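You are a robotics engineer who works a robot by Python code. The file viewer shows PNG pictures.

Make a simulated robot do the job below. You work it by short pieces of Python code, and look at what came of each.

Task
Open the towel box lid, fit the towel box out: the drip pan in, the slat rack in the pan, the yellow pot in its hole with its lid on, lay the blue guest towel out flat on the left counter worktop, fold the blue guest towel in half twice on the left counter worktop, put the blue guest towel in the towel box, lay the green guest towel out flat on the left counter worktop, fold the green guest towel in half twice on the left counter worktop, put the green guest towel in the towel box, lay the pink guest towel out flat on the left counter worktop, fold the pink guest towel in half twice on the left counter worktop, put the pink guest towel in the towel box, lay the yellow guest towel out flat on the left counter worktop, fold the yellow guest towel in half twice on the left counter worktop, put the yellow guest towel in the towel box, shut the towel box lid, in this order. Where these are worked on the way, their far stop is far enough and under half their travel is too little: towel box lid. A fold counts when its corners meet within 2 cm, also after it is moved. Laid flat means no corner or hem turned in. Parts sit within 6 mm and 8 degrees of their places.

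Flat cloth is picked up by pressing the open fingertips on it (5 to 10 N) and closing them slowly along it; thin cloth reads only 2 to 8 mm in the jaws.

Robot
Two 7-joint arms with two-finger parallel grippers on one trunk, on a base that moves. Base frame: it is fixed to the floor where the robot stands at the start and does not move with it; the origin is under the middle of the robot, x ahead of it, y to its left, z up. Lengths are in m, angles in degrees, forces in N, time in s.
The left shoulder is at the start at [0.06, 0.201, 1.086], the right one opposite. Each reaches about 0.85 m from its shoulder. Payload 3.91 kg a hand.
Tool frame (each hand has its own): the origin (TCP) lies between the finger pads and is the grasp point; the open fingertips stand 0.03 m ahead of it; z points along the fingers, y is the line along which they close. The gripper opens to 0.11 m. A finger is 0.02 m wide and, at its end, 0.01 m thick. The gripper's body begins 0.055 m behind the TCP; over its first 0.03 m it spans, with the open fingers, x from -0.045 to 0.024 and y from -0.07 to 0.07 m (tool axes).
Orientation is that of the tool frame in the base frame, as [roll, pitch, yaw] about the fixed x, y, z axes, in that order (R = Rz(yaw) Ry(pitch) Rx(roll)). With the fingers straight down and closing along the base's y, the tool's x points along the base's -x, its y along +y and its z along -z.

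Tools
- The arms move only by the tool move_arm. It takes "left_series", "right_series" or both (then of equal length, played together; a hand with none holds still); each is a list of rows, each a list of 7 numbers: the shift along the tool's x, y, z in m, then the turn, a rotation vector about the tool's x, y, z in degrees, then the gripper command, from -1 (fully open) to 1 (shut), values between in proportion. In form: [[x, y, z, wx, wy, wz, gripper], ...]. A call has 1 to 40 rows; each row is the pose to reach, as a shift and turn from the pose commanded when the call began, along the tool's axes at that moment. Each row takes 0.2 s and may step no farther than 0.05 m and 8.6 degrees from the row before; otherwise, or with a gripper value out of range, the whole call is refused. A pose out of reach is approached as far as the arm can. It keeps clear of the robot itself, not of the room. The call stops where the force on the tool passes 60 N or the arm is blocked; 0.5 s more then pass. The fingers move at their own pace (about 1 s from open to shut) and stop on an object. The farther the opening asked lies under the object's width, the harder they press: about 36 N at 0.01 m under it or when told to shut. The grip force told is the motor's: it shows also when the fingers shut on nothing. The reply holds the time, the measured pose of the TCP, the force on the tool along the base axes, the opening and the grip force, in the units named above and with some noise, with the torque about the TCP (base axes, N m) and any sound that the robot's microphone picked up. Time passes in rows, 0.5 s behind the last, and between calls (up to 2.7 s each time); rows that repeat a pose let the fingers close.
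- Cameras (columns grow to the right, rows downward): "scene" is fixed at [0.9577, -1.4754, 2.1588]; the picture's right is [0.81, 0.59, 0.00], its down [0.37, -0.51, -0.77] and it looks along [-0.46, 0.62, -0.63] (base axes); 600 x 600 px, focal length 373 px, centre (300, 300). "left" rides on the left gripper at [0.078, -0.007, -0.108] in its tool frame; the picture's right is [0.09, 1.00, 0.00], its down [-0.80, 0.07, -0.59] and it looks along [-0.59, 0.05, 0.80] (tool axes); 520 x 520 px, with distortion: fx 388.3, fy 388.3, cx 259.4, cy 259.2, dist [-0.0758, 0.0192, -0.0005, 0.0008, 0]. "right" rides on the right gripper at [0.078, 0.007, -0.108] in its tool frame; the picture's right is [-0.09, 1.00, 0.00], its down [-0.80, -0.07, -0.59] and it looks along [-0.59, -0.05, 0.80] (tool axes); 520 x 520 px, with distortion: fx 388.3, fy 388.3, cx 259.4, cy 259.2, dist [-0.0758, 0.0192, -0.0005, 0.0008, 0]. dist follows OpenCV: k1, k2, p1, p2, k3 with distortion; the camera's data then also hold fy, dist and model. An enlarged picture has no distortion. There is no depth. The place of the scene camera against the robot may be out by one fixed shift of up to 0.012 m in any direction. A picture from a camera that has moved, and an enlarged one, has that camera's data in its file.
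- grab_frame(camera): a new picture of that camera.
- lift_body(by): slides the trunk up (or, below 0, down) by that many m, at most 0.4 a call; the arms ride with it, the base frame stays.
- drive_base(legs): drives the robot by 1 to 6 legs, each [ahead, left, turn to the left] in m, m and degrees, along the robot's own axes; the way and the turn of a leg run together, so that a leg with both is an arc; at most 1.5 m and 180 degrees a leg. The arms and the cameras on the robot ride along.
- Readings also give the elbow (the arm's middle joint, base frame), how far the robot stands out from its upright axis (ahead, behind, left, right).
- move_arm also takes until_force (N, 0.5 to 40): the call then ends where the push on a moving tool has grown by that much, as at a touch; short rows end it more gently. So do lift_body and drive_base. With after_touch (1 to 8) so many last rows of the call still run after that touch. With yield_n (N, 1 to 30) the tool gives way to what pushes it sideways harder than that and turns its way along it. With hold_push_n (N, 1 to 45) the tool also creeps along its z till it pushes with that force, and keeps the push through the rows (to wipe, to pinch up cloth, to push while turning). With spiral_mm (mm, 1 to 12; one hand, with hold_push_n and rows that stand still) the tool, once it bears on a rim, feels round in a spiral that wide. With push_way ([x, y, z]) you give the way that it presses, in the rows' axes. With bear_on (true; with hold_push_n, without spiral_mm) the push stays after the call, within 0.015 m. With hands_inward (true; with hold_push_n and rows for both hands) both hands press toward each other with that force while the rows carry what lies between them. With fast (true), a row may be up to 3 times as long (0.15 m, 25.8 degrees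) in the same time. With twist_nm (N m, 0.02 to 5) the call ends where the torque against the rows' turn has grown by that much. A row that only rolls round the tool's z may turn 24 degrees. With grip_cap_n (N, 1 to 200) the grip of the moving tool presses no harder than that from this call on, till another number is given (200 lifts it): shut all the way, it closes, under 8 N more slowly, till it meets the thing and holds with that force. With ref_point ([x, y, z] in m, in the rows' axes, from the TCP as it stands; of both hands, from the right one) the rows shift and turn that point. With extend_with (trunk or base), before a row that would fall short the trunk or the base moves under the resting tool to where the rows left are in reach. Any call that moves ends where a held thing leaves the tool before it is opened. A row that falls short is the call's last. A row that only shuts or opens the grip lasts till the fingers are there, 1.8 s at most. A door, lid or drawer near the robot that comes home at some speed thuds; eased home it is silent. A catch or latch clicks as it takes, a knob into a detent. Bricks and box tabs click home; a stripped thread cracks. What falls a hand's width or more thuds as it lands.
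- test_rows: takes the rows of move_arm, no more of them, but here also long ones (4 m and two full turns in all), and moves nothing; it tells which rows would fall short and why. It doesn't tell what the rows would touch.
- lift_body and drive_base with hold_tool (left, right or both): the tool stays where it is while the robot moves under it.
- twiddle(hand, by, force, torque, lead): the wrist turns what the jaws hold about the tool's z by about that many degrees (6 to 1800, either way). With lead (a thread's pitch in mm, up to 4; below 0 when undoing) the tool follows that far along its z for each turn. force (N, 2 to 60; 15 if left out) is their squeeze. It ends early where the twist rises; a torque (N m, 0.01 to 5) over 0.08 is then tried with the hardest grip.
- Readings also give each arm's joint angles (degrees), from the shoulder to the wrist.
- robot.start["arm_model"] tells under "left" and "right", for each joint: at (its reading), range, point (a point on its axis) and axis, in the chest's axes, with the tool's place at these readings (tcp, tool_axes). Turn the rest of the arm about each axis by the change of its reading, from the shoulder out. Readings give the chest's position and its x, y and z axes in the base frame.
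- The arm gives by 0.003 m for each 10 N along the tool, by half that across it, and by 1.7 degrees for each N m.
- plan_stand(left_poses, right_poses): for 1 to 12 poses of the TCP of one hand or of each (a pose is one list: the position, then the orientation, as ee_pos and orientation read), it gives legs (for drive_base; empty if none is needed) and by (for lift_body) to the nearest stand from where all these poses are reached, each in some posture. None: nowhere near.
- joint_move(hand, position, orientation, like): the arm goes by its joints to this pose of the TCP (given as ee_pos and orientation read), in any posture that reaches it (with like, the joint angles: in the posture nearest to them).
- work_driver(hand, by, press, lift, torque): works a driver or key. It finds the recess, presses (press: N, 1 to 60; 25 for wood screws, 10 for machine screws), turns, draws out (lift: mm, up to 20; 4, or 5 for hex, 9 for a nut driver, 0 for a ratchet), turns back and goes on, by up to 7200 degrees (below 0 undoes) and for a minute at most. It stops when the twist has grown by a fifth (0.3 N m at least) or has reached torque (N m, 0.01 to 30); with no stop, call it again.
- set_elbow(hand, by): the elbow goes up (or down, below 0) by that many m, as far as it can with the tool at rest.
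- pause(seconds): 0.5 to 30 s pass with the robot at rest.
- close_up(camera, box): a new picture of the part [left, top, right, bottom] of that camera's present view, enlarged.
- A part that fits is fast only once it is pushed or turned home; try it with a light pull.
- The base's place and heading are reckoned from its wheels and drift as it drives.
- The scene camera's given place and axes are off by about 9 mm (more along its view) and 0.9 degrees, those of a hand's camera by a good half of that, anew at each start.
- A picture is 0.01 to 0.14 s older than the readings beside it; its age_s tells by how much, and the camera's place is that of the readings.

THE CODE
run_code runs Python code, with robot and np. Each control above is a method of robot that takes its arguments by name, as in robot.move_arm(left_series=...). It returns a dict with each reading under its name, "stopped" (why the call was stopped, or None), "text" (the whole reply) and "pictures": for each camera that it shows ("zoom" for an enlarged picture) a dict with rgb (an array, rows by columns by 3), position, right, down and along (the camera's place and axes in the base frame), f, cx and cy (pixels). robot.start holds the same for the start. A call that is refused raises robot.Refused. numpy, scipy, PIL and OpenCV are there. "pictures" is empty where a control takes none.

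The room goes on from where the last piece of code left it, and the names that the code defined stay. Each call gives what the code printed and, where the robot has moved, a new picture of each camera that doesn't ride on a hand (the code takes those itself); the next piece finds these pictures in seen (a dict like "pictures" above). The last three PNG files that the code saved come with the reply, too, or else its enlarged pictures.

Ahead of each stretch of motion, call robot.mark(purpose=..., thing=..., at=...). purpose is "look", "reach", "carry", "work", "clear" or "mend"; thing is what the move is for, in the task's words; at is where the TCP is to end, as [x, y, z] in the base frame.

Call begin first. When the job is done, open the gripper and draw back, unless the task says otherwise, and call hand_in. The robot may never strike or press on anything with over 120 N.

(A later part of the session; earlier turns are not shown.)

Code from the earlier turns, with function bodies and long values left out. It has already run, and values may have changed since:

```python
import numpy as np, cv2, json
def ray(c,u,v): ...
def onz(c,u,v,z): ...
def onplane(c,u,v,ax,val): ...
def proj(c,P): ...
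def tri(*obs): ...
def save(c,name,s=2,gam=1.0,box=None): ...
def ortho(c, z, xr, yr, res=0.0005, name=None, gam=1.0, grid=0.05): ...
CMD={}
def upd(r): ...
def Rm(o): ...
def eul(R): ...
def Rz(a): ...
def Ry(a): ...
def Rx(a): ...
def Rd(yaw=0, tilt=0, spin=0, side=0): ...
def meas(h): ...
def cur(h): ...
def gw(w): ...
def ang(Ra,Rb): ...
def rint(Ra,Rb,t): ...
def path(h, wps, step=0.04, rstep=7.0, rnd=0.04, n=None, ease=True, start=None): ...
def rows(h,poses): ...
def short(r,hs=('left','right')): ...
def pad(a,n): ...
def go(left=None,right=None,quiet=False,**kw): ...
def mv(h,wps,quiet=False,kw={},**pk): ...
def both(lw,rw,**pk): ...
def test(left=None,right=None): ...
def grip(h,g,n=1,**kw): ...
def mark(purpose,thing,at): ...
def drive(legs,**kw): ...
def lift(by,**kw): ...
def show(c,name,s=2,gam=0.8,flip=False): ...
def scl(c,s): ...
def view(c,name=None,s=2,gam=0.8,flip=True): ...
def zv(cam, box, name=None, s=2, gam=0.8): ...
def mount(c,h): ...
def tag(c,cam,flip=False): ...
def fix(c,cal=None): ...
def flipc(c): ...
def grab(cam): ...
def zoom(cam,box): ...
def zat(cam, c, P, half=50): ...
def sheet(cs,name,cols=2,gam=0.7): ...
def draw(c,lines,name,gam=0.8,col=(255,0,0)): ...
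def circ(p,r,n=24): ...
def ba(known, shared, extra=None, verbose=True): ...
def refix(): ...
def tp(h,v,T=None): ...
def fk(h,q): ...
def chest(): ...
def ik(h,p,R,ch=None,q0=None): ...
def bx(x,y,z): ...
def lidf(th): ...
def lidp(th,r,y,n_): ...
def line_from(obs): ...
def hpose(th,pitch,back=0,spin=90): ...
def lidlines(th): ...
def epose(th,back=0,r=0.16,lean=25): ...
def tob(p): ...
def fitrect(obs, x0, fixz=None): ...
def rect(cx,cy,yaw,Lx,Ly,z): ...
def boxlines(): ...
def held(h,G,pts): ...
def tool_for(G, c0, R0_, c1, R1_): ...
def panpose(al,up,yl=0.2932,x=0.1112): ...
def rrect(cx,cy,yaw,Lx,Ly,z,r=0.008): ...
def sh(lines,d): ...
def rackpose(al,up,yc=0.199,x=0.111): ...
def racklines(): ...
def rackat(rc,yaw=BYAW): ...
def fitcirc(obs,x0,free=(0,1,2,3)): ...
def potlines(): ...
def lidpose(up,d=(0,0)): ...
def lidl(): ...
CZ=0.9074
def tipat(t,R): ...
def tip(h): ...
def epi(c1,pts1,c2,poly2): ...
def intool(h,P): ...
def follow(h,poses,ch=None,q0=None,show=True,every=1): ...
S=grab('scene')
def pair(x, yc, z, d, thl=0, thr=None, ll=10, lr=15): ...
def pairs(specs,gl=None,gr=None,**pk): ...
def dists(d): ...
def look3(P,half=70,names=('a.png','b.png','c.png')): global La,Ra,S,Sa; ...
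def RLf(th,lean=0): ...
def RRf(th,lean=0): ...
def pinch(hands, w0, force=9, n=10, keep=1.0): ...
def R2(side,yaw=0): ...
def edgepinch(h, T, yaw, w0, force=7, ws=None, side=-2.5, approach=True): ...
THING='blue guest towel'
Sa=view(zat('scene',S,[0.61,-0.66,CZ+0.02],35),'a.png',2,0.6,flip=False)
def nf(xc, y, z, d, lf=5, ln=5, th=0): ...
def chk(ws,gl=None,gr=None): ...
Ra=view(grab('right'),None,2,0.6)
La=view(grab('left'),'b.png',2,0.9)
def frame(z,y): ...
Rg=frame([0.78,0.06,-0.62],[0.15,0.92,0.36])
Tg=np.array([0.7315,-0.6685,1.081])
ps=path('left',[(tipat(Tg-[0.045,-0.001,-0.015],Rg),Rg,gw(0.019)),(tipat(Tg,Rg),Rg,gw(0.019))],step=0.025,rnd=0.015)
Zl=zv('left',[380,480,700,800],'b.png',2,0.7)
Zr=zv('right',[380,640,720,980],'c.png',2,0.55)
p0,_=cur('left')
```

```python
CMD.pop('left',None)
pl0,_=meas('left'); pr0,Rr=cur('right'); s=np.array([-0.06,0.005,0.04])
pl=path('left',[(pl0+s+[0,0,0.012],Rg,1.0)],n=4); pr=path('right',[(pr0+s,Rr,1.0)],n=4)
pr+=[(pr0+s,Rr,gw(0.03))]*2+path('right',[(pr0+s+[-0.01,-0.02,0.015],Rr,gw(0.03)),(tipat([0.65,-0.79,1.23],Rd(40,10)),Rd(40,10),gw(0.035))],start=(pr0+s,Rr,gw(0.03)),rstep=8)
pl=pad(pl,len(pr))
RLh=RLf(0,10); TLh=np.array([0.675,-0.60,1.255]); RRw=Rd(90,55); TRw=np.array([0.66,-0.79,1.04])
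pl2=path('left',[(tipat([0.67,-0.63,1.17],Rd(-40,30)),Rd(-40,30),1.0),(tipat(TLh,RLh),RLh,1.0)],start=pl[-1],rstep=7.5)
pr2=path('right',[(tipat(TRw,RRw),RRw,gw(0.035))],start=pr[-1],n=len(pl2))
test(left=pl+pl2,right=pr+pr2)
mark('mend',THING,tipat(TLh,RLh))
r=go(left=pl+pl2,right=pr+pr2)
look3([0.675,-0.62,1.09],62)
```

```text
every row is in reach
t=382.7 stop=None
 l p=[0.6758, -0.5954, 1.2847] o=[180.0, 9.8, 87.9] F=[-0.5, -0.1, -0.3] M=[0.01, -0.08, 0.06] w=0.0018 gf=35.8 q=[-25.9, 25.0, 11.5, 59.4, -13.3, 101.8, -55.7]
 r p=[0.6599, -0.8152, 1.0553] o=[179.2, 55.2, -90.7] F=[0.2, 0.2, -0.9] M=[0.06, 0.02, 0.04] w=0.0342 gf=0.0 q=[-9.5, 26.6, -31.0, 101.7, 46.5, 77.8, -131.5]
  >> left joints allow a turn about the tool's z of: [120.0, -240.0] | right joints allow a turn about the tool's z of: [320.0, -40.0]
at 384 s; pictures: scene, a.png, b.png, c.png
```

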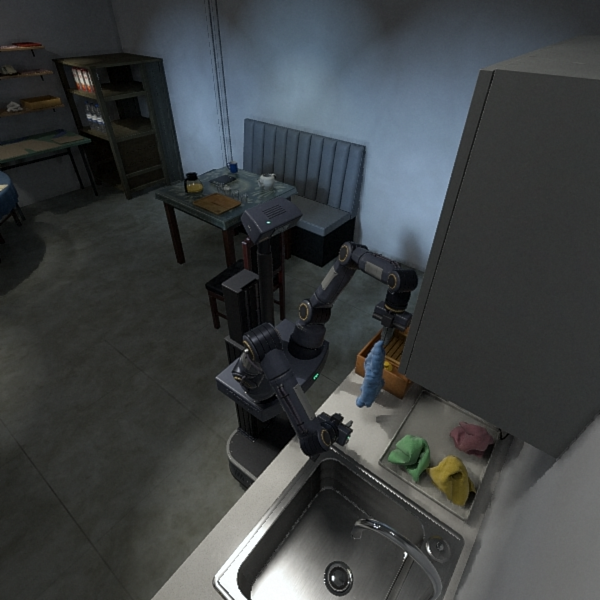

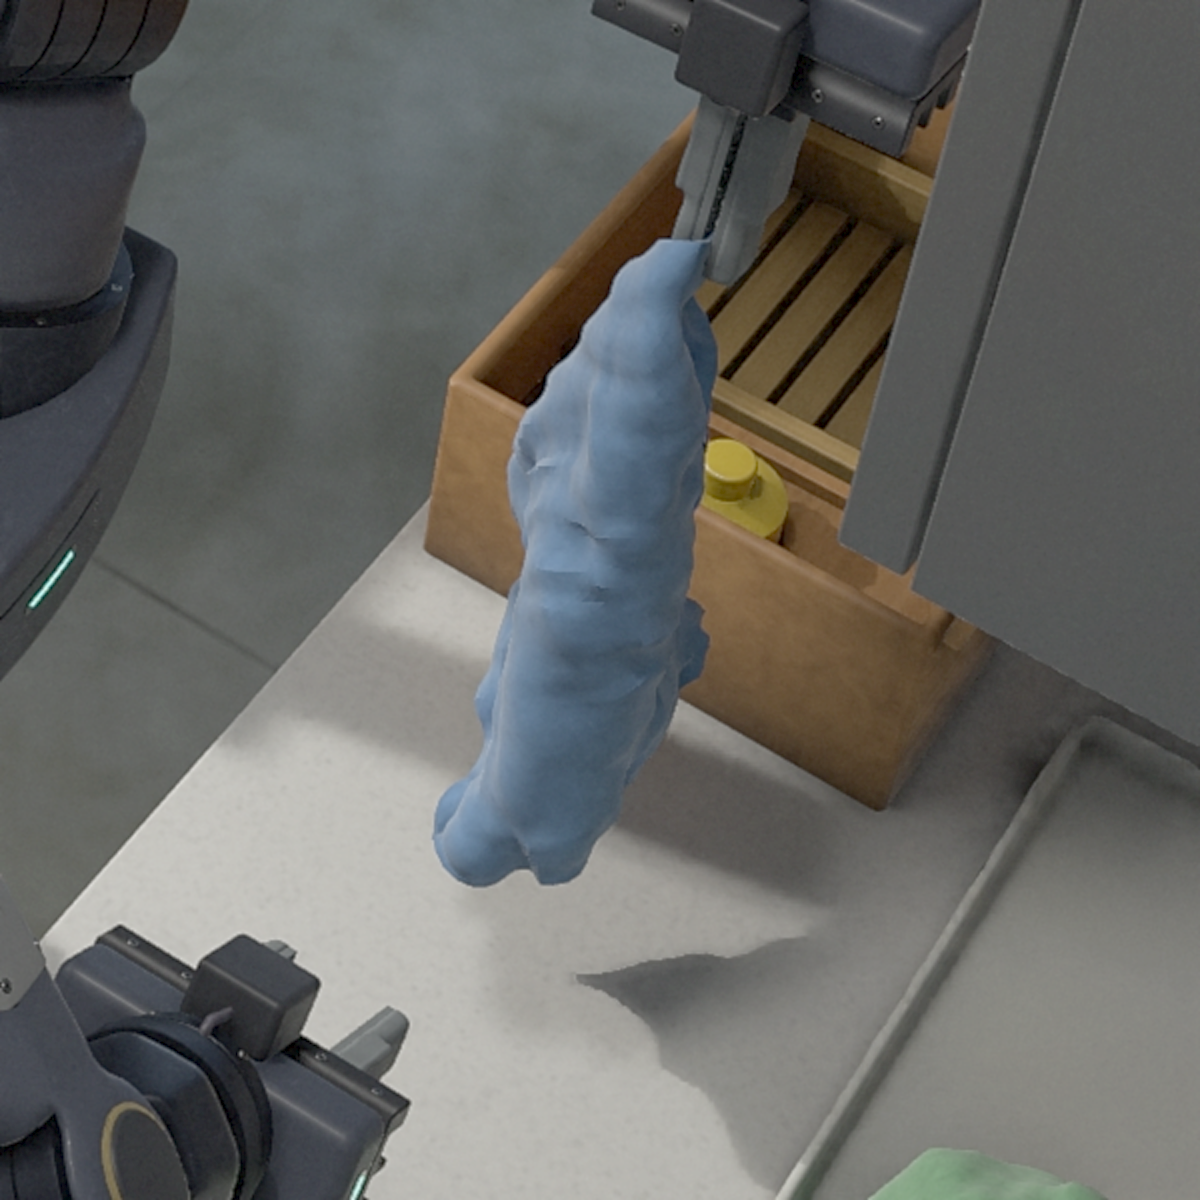

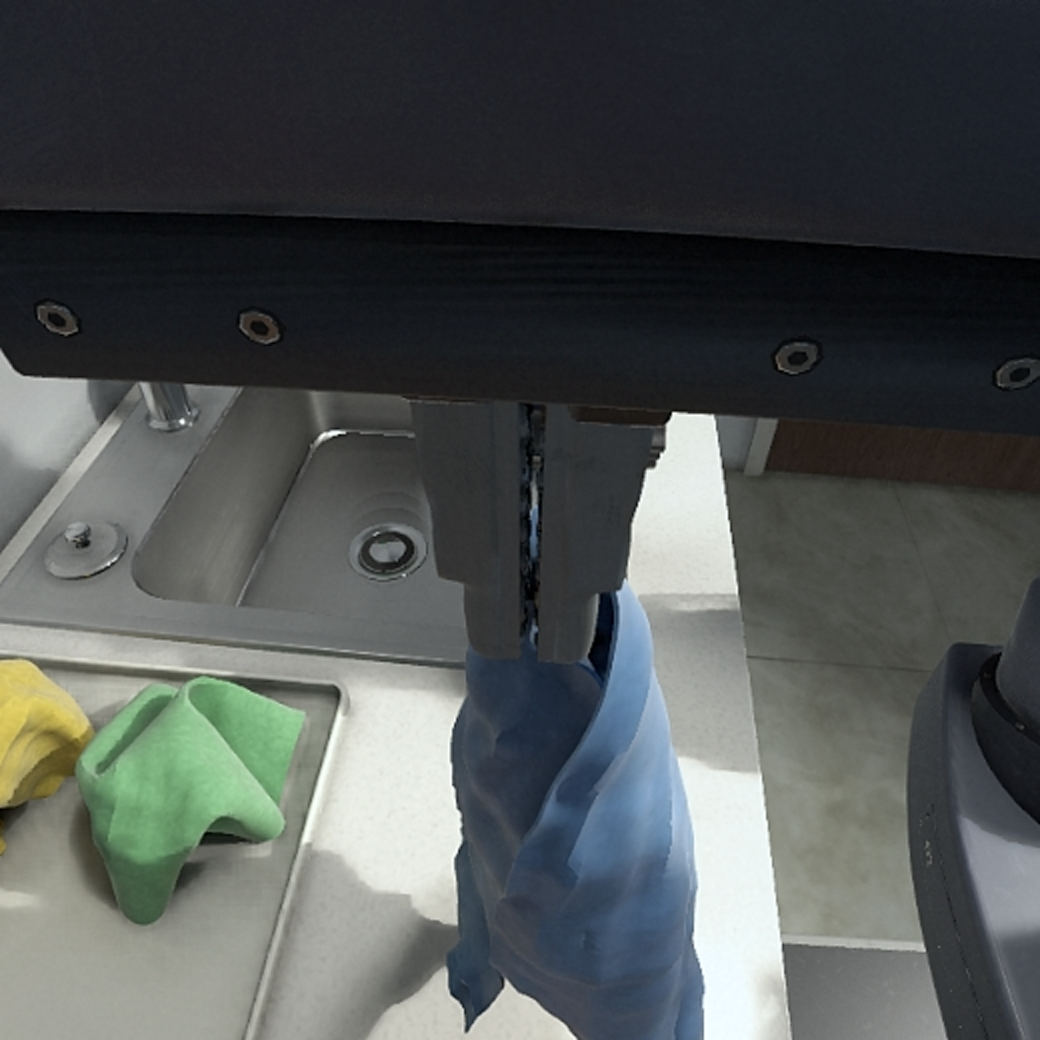

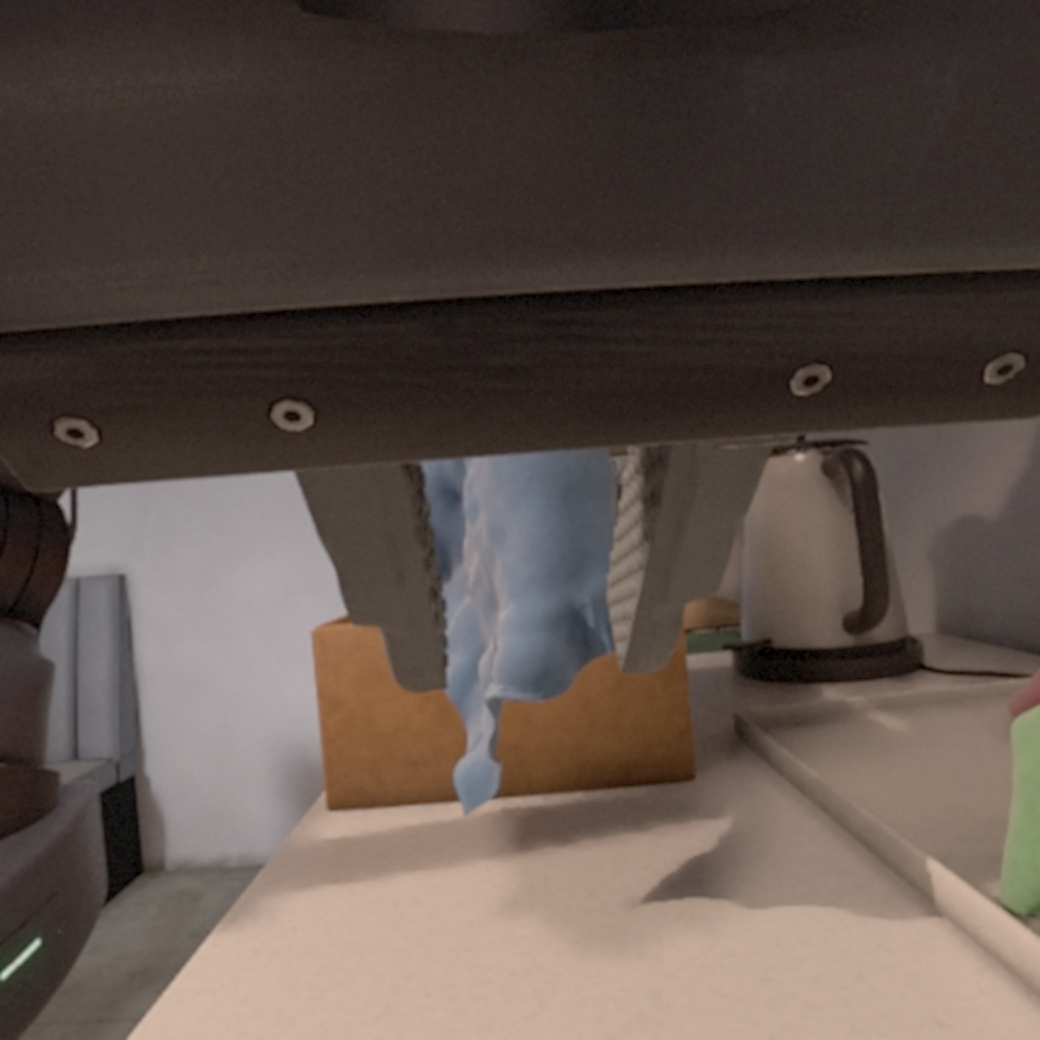

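```python
Zl=zv('left',[380,600,820,1040],'b.png',2,0.8)
Zr=zv('right',[340,440,740,840],'c.png',2,0.55)
Zs=view(zat('scene',grab('scene'),[0.675,-0.61,1.07],36),'a.png',2,0.55,flip=False)
```

```text
at 385 s; pictures: b.png, c.png, a.png
```

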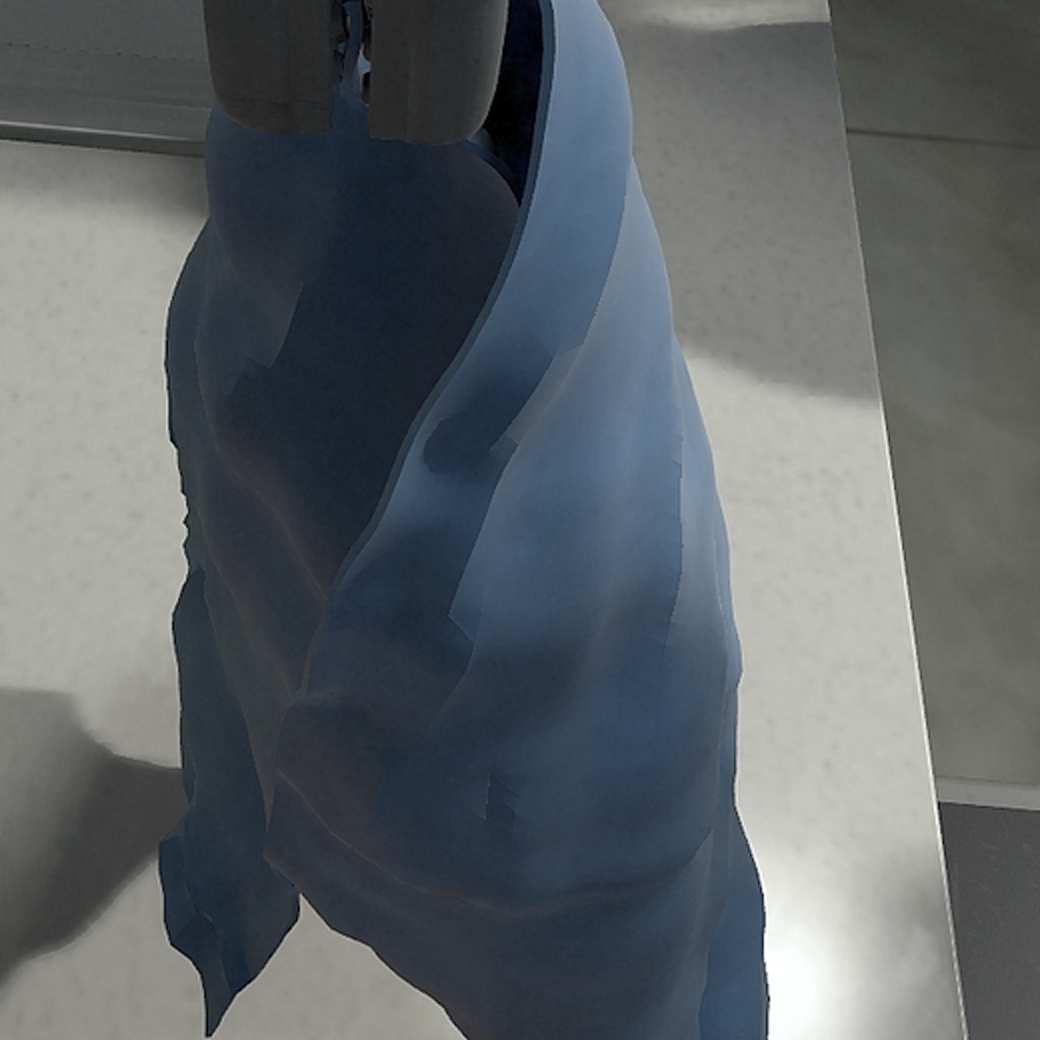

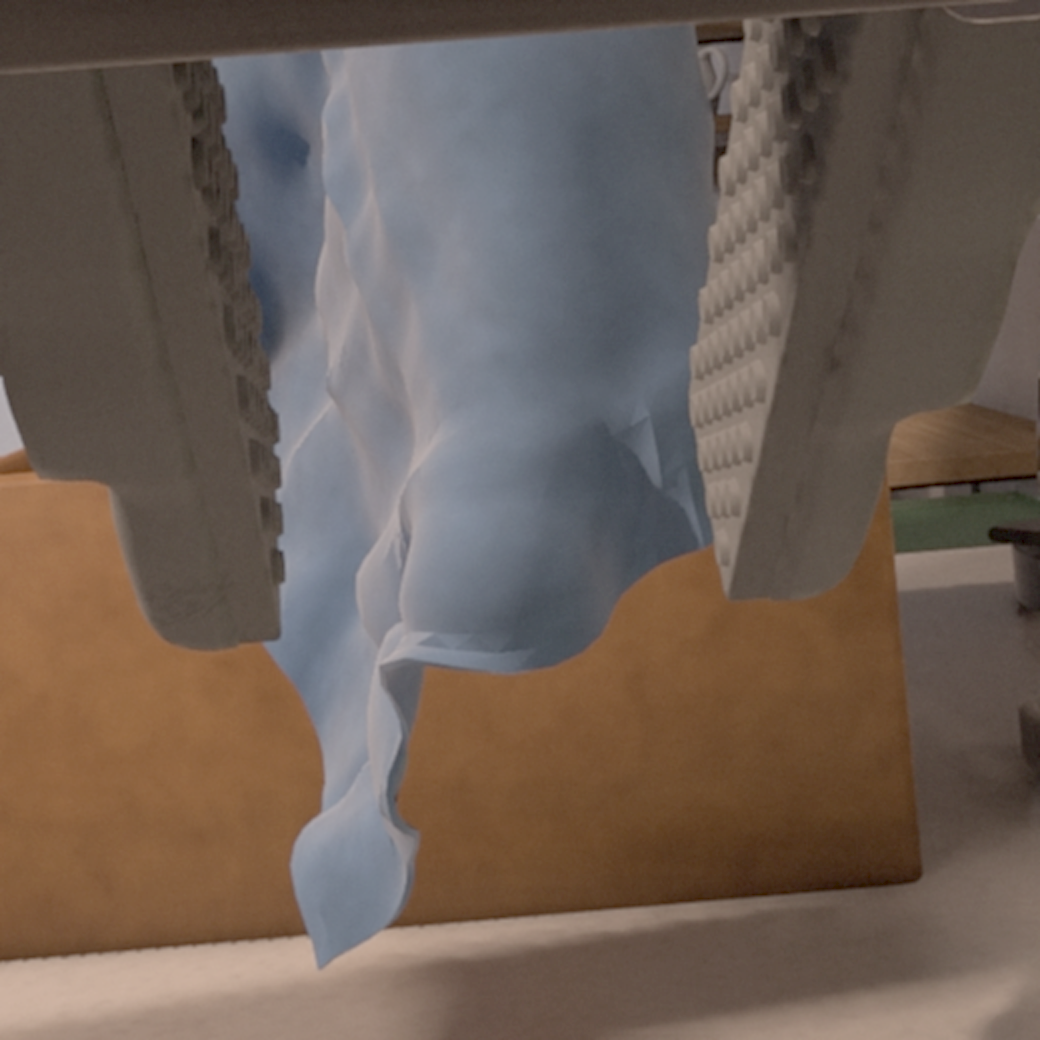

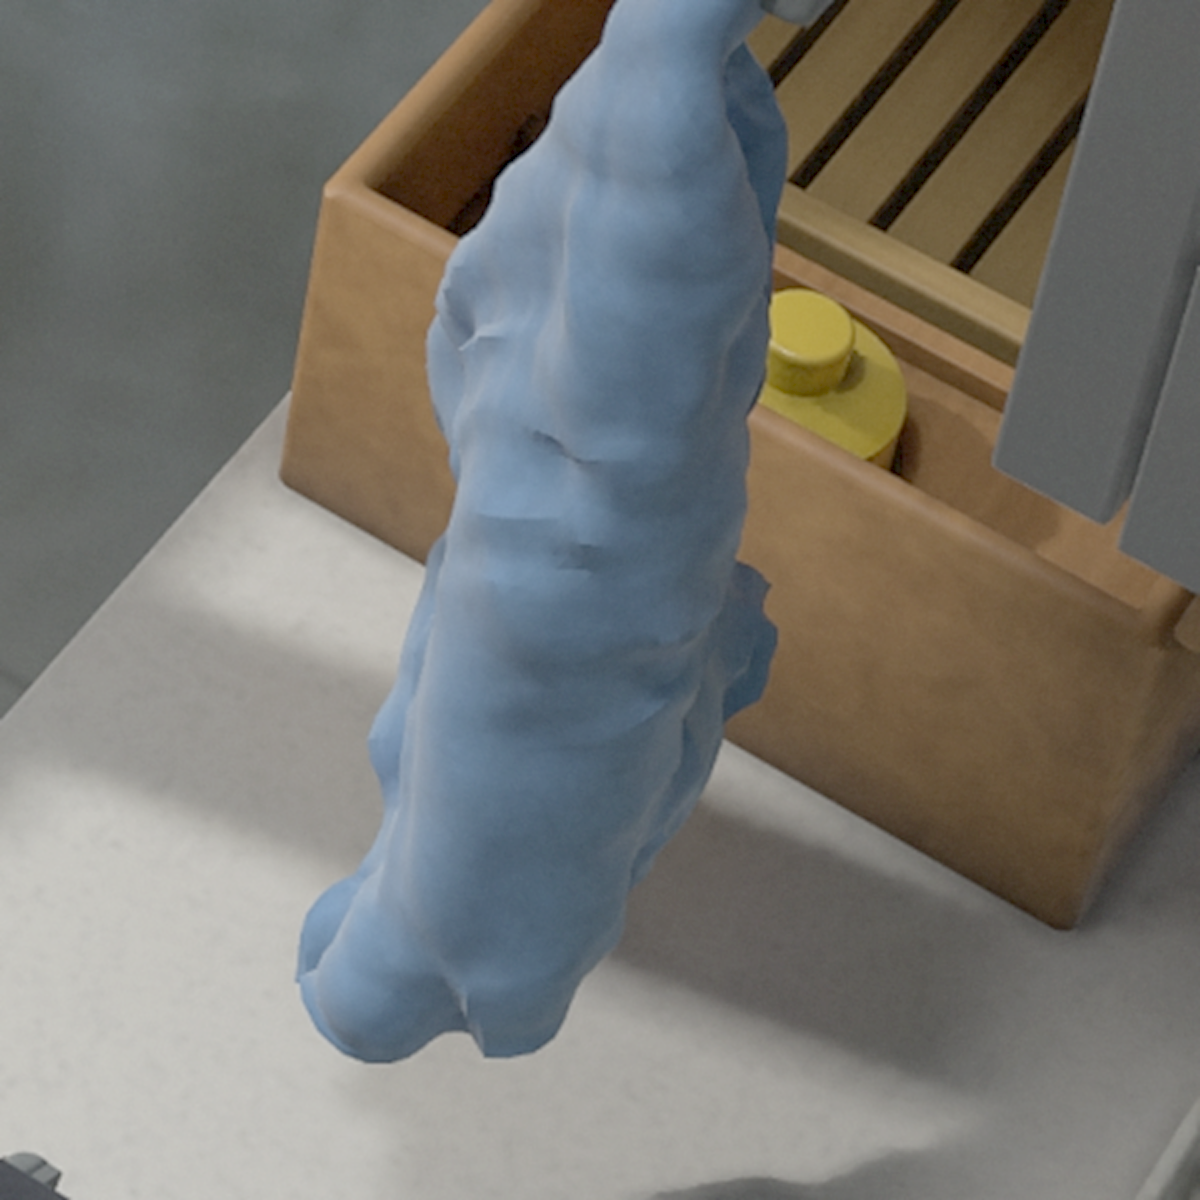

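```python
TLh=np.array([0.685,-0.63,1.25])
Rs=[Rd(-45,8),Rd(0,0,0,-12),Rd(45,-18,0,-18),Rd(90,-35)]
ps=path('left',[(tipat(TLh,R),R,1.0) for R in Rs],rstep=8.2,rnd=0)
RRw=Rd(50,55); TRw=np.array([0.60,-0.76,1.05]); pr=path('right',[(tipat(TRw,RRw),RRw,gw(0.03))],n=len(ps))
follow('left',ps,every=6); test(left=ps,right=pr)
mark('mend',THING,ps[-1][0])
r=go(left=ps,right=pr)
look3([0.685,-0.63,1.08],50)
```

```text
0 [ 0.676 -0.603  1.254] [-27.  25.  11.  60. -13. 101. -51.] 0.0 [ 0.43 -0.39  1.4 ]
6 [ 0.685 -0.63   1.25 ] [-36.  28.   2.  59. -15.  98.  -3.] 0.0 [ 0.43 -0.42  1.4 ]
12 [ 0.685 -0.63   1.25 ] [-35.  28.  -5.  57.  -4.  98.  38.] 0.0 [ 0.43 -0.42  1.4 ]
18 [ 0.685 -0.63   1.25 ] [-35.  22. -11.  66.   9.  89.  78.] 0.0 [ 0.4 -0.4  1.4]
24 [ 0.685 -0.63   1.25 ] [-34.  20. -16.  71.  19.  84. 110.] 0.0 [ 0.39 -0.39  1.41]
left hand would fall short: row 25 (row 25: joint 6, 7 at its end (1 is at the shoulder); short by 0.001 m and 21.0 degrees; another posture of the arm reaches the last pose; with extend_with the robot looks for a place from which the rows are in reach)
t=390.6 stop=None
 l p=[0.6855, -0.6122, 1.2743] o=[179.9, -35.2, -89.9] F=[-0.8, 0.1, -0.3] M=[0.0, -0.11, 0.04] w=0.0018 gf=36.3 q=[-33.7, 19.4, -15.0, 71.2, 18.9, 83.9, 110.6]
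 r p=[0.5839, -0.7784, 1.0657] o=[179.6, 54.9, -130.6] F=[0.8, 0.1, -0.5] M=[0.04, 0.05, 0.06] w=0.0310 gf=0.1 q=[-21.0, -4.7, -27.5, 139.8, 63.4, 28.9, -117.8]
  >> left joints allow a turn about the tool's z of: [300.0, -70.0] | right joints allow a turn about the tool's z of: [290.0, -50.0]
at 392 s; pictures: scene, a.png, b.png, c.png
```

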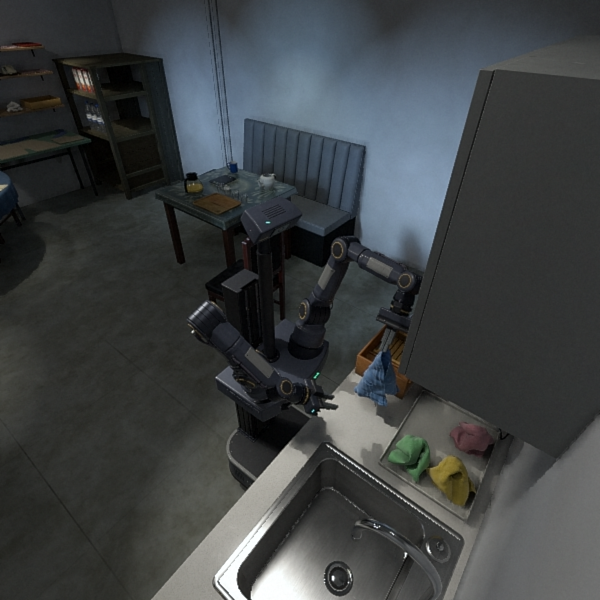

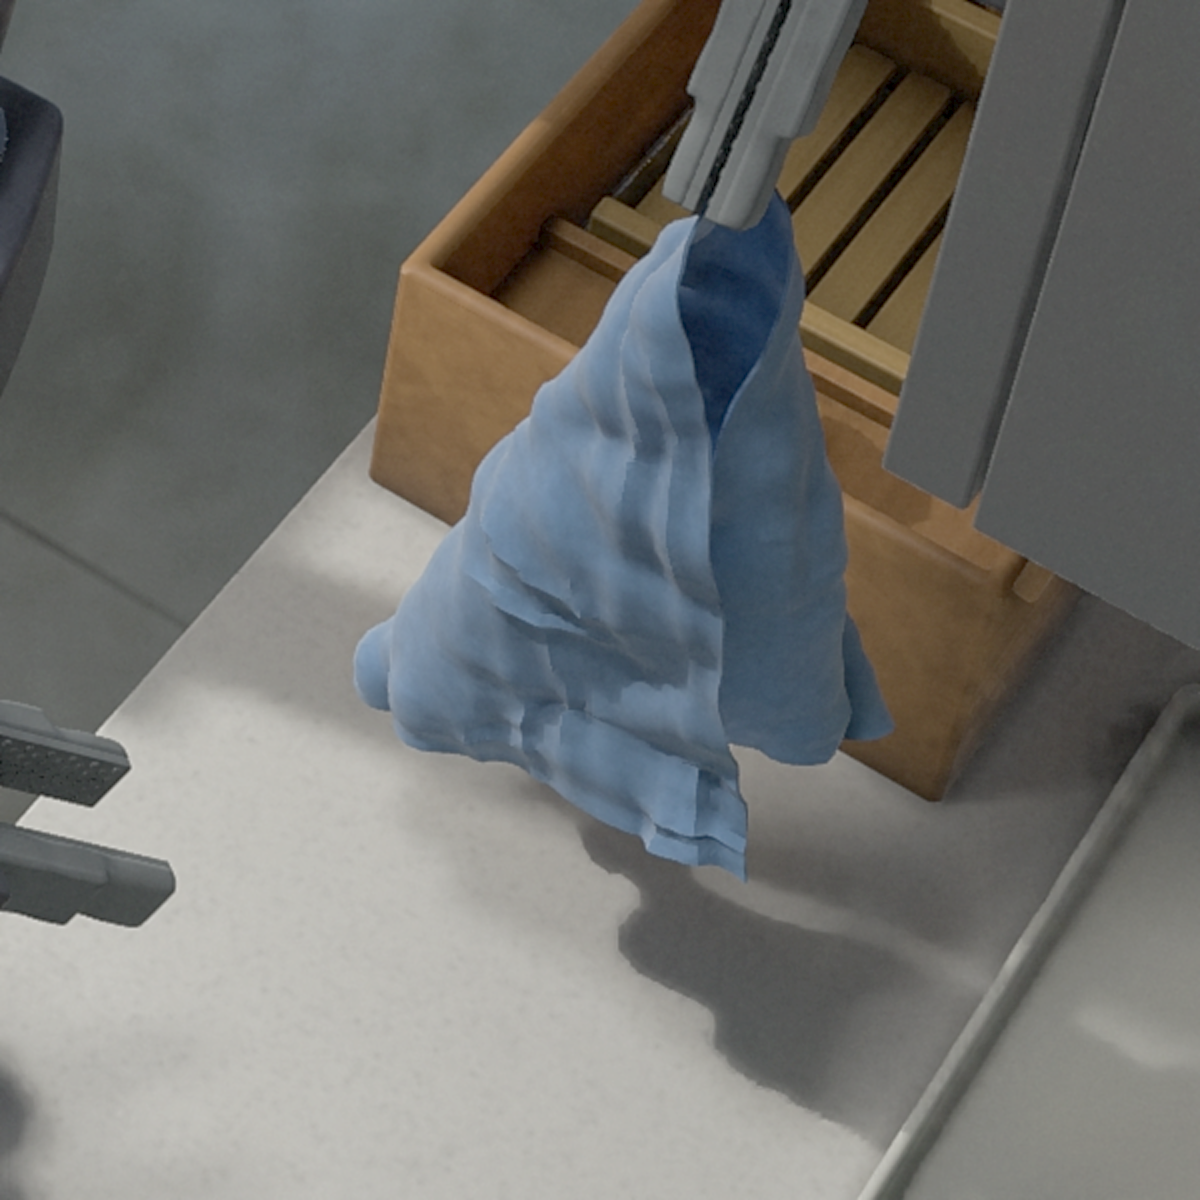

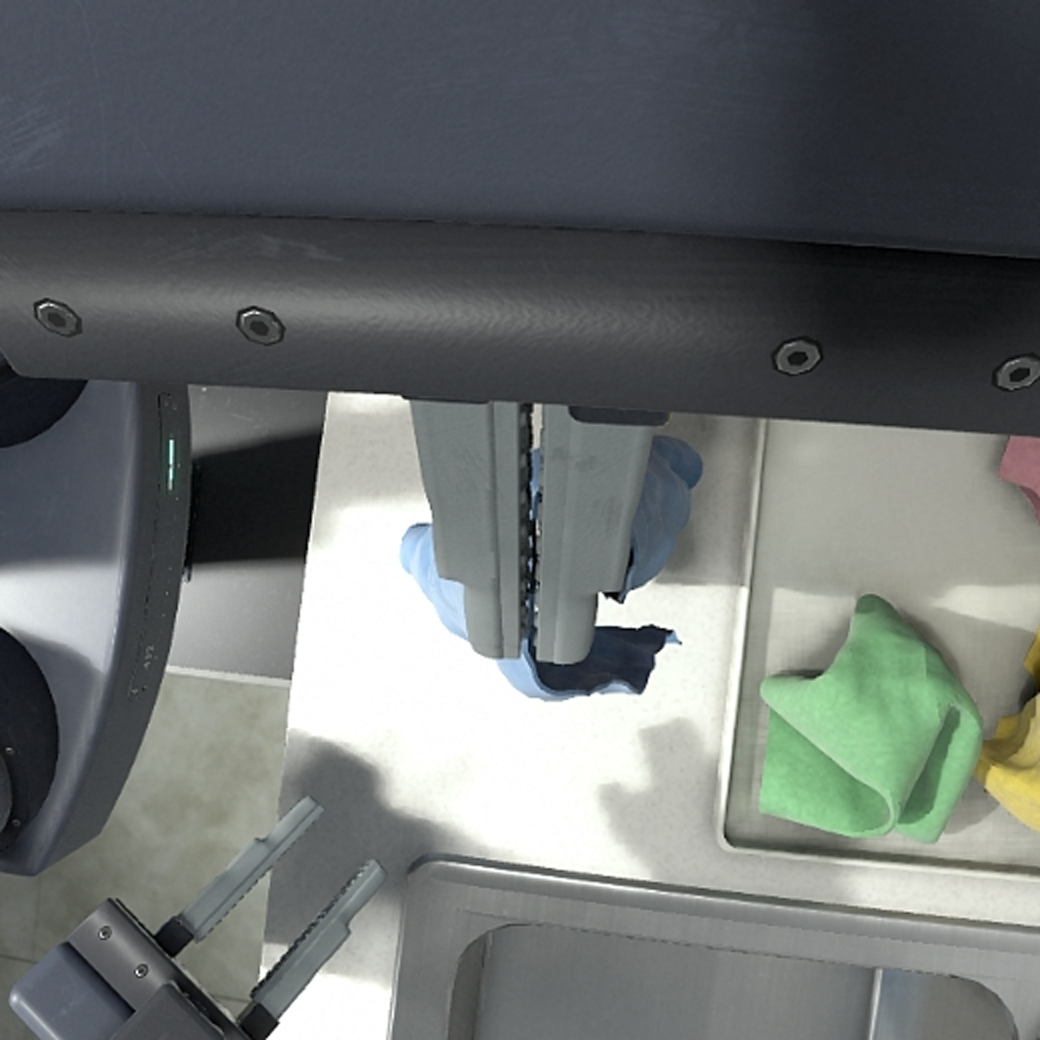

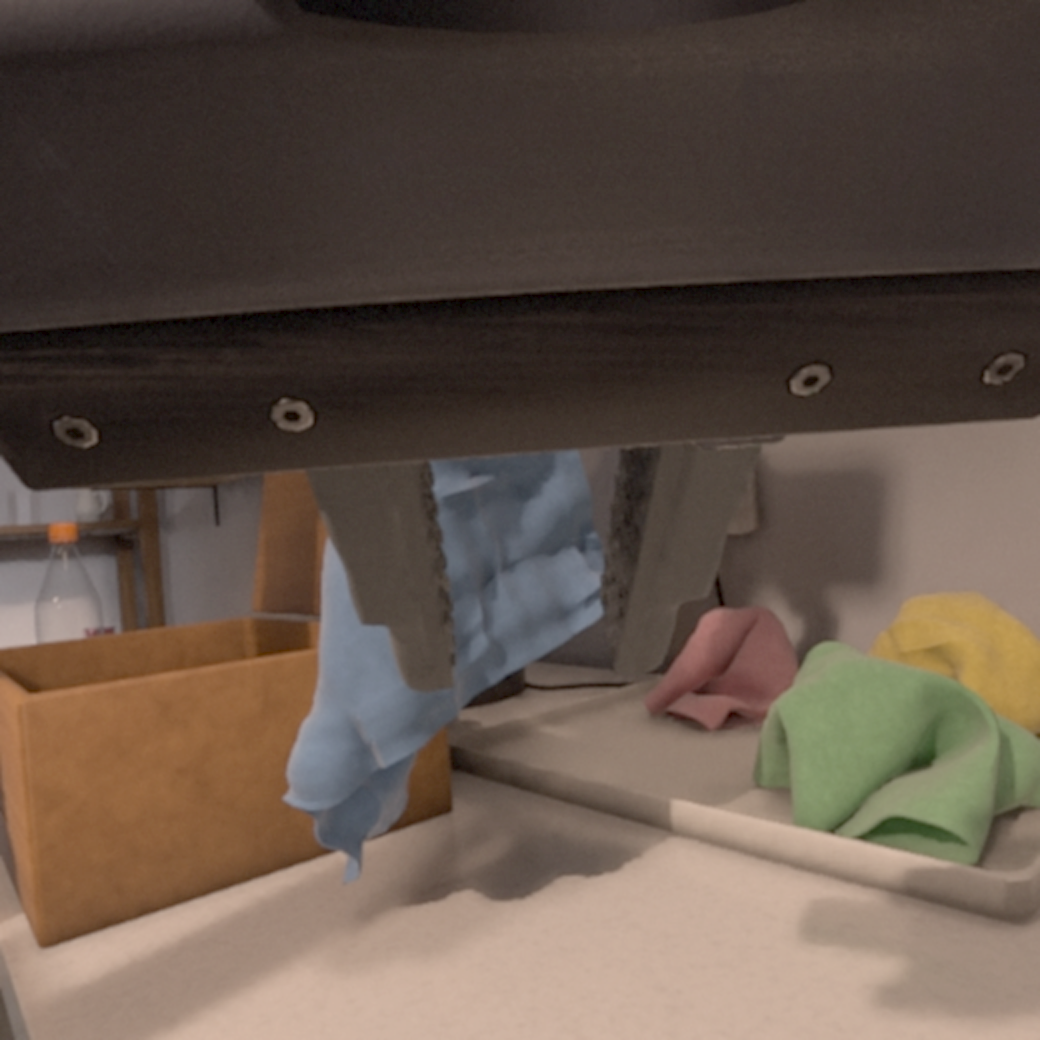

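```python
def ok(**d):
    r=test(**d); return 'every row is in reach' in r['text']
TLh=np.array([0.70,-0.61,1.235]); RLh=Rd(8,-12,0,-10)
ps=path('left',[(tipat(TLh,RLh),RLh,1.0)],rstep=7)
RRw=Rd(90,55); TRw=np.array([0.655,-0.765,1.035]); pr=path('right',[(tipat(TRw,RRw),RRw,gw(0.03))],n=len(ps))
follow('left',ps,every=6)
if ok(left=ps,right=pr):
    mark('mend',THING,pr[-1][0])
    r=go(left=ps,right=pr)
    look3([0.685,-0.63,1.06],50)
```

```text
0 [ 0.685 -0.629  1.249] [-33.  21. -14.  69.  19.  86. 107.] 0.0 [ 0.4  -0.39  1.41]
6 [ 0.691 -0.62   1.241] [-29.  30.  -8.  55.  11. 102.  70.] 0.0 [ 0.45 -0.42  1.39]
12 [ 0.7   -0.61   1.235] [-29.  36.  -4.  47.  -0. 110.  39.] 0.0 [ 0.47 -0.44  1.38]
every row is in reach
t=397.8 stop=None
 l p=[0.7062, -0.6044, 1.2636] o=[-170.2, -12.0, -172.3] F=[-0.5, -0.1, -0.2] M=[0.02, -0.05, 0.07] w=0.0018 gf=36.1 q=[-29.6, 35.3, -3.5, 47.8, -0.8, 109.5, 38.7]
 r p=[0.655, -0.7896, 1.0499] o=[179.3, 55.1, -90.7] F=[0.0, 0.4, -0.5] M=[0.0, 0.0, 0.02] w=0.0310 gf=0.0 q=[-12.9, 26.6, -30.9, 105.0, 48.4, 74.1, -131.6]
  >> left joints allow a turn about the tool's z of: [230.0, -150.0] | right joints allow a turn about the tool's z of: [320.0, -40.0]
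at 399 s; pictures: scene, a.png, b.png, c.png
```

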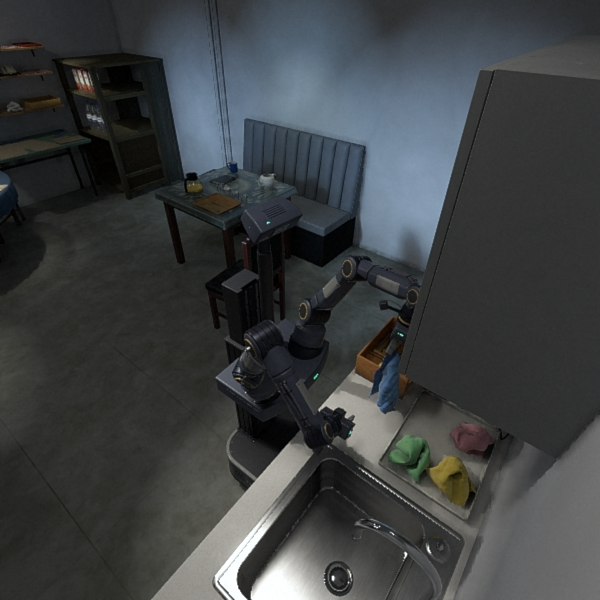

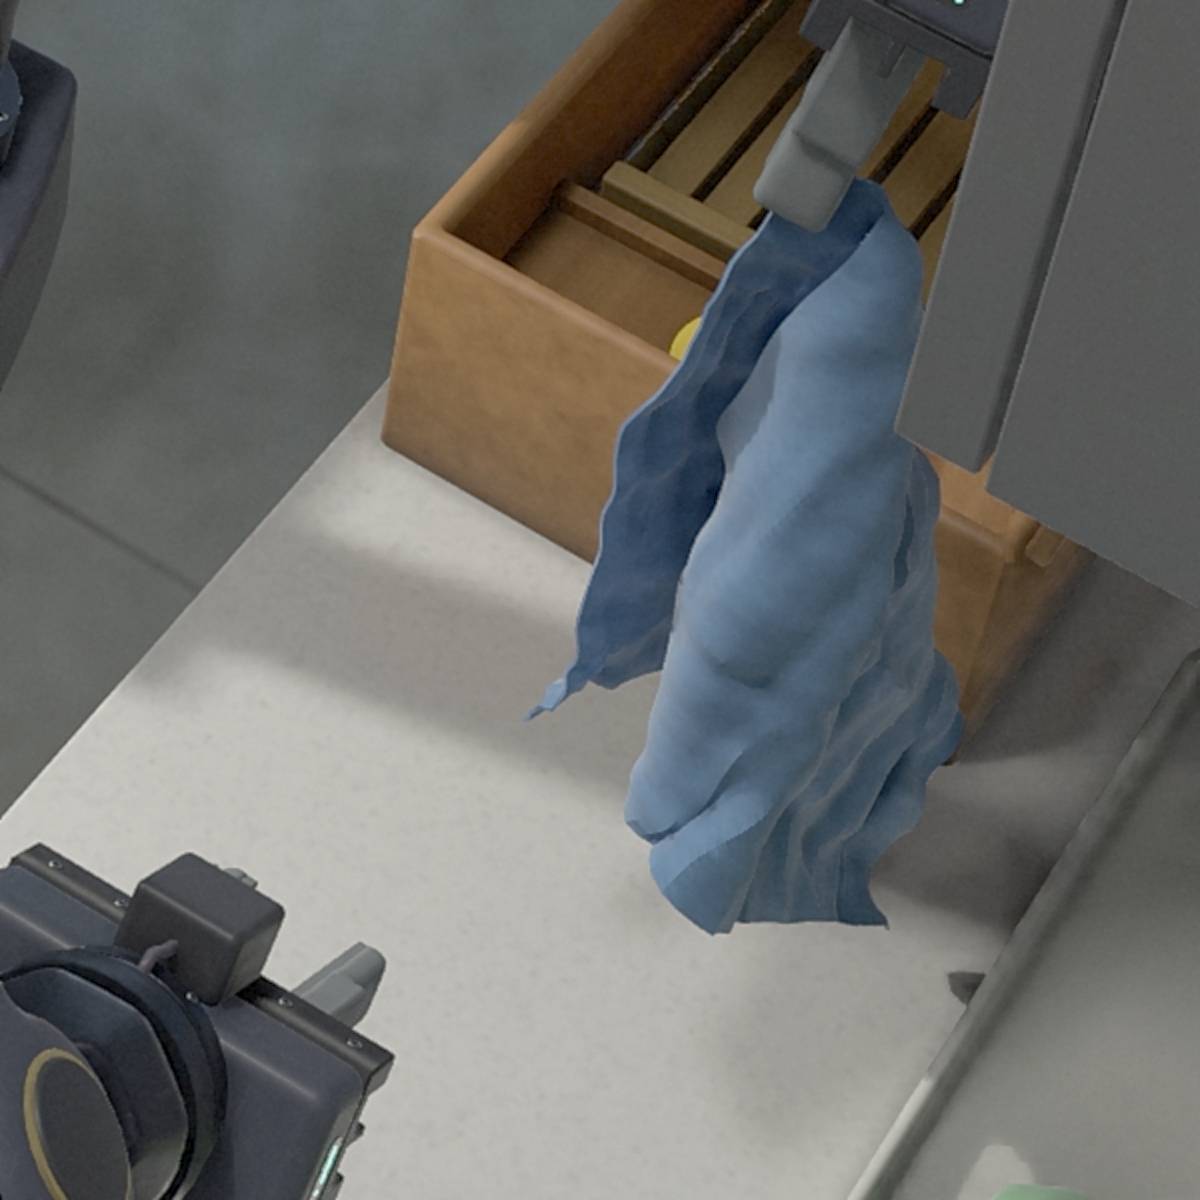

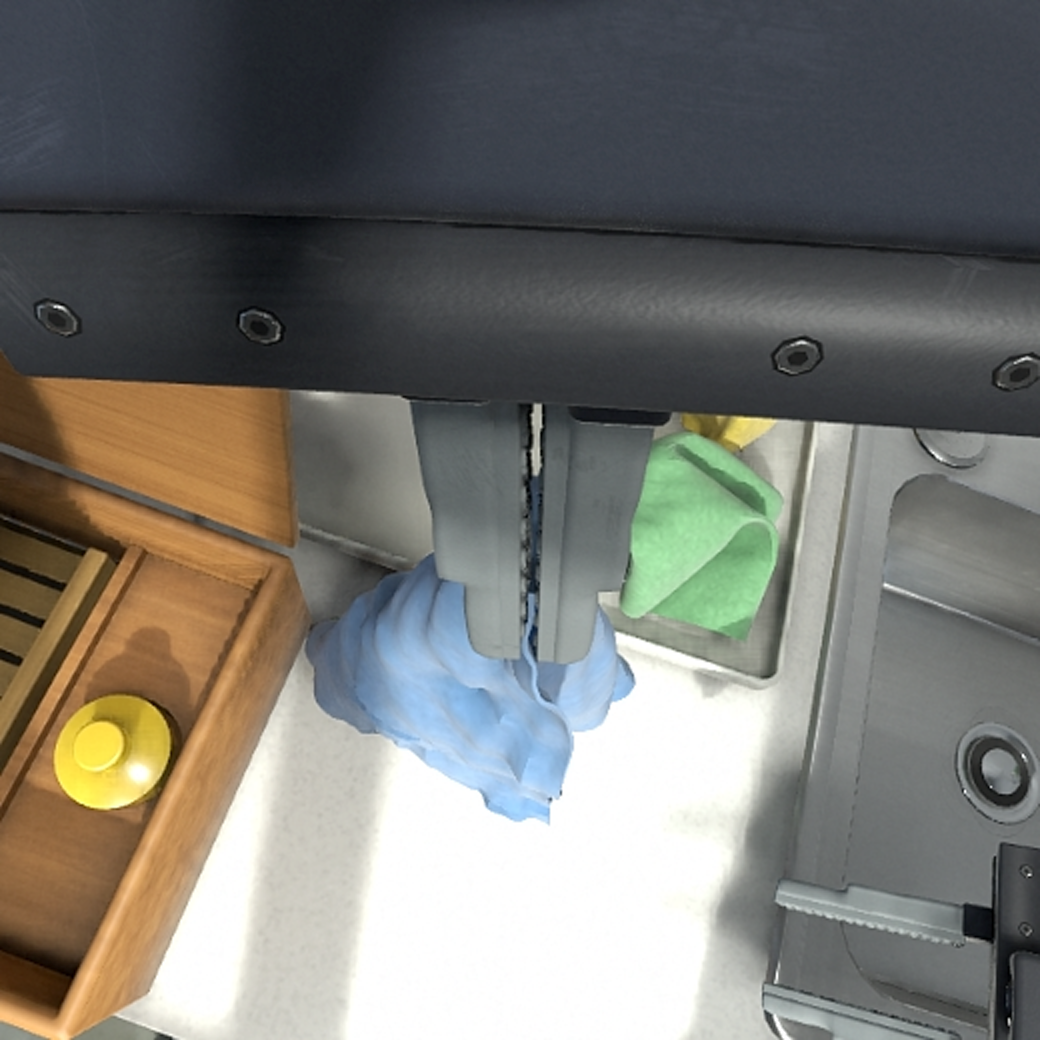

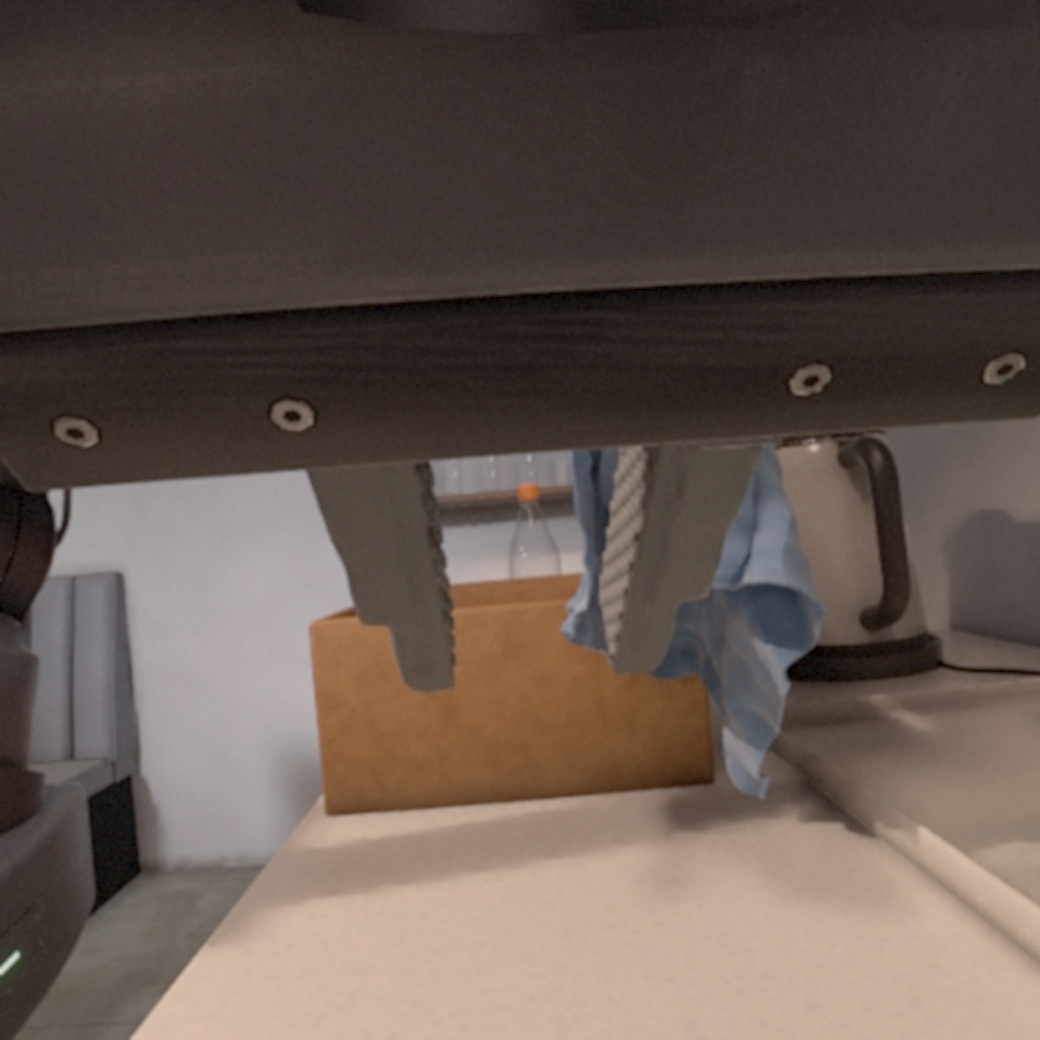

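```python
print(tri((La,549,823),(Ra,560,630)),tri((La,549,823),(Ra,560,630),(Sa,526,718)))
Zl=zv('left',[440,680,640,880],'b.png',2,1.0)
Zr=zv('right',[480,500,680,700],'c.png',2,0.55)
Zs=view(zat('scene',S,[0.67,-0.635,1.04],20),'a.png',2,0.55,flip=False)
```

```text
(array([ 0.6753, -0.6602,  1.0223]), [0.0037, 0.0037]) (array([ 0.6756, -0.6577,  1.0239]), [0.0041, 0.0044, 0.0029])
at 400 s; pictures: b.png, c.png, a.png
```

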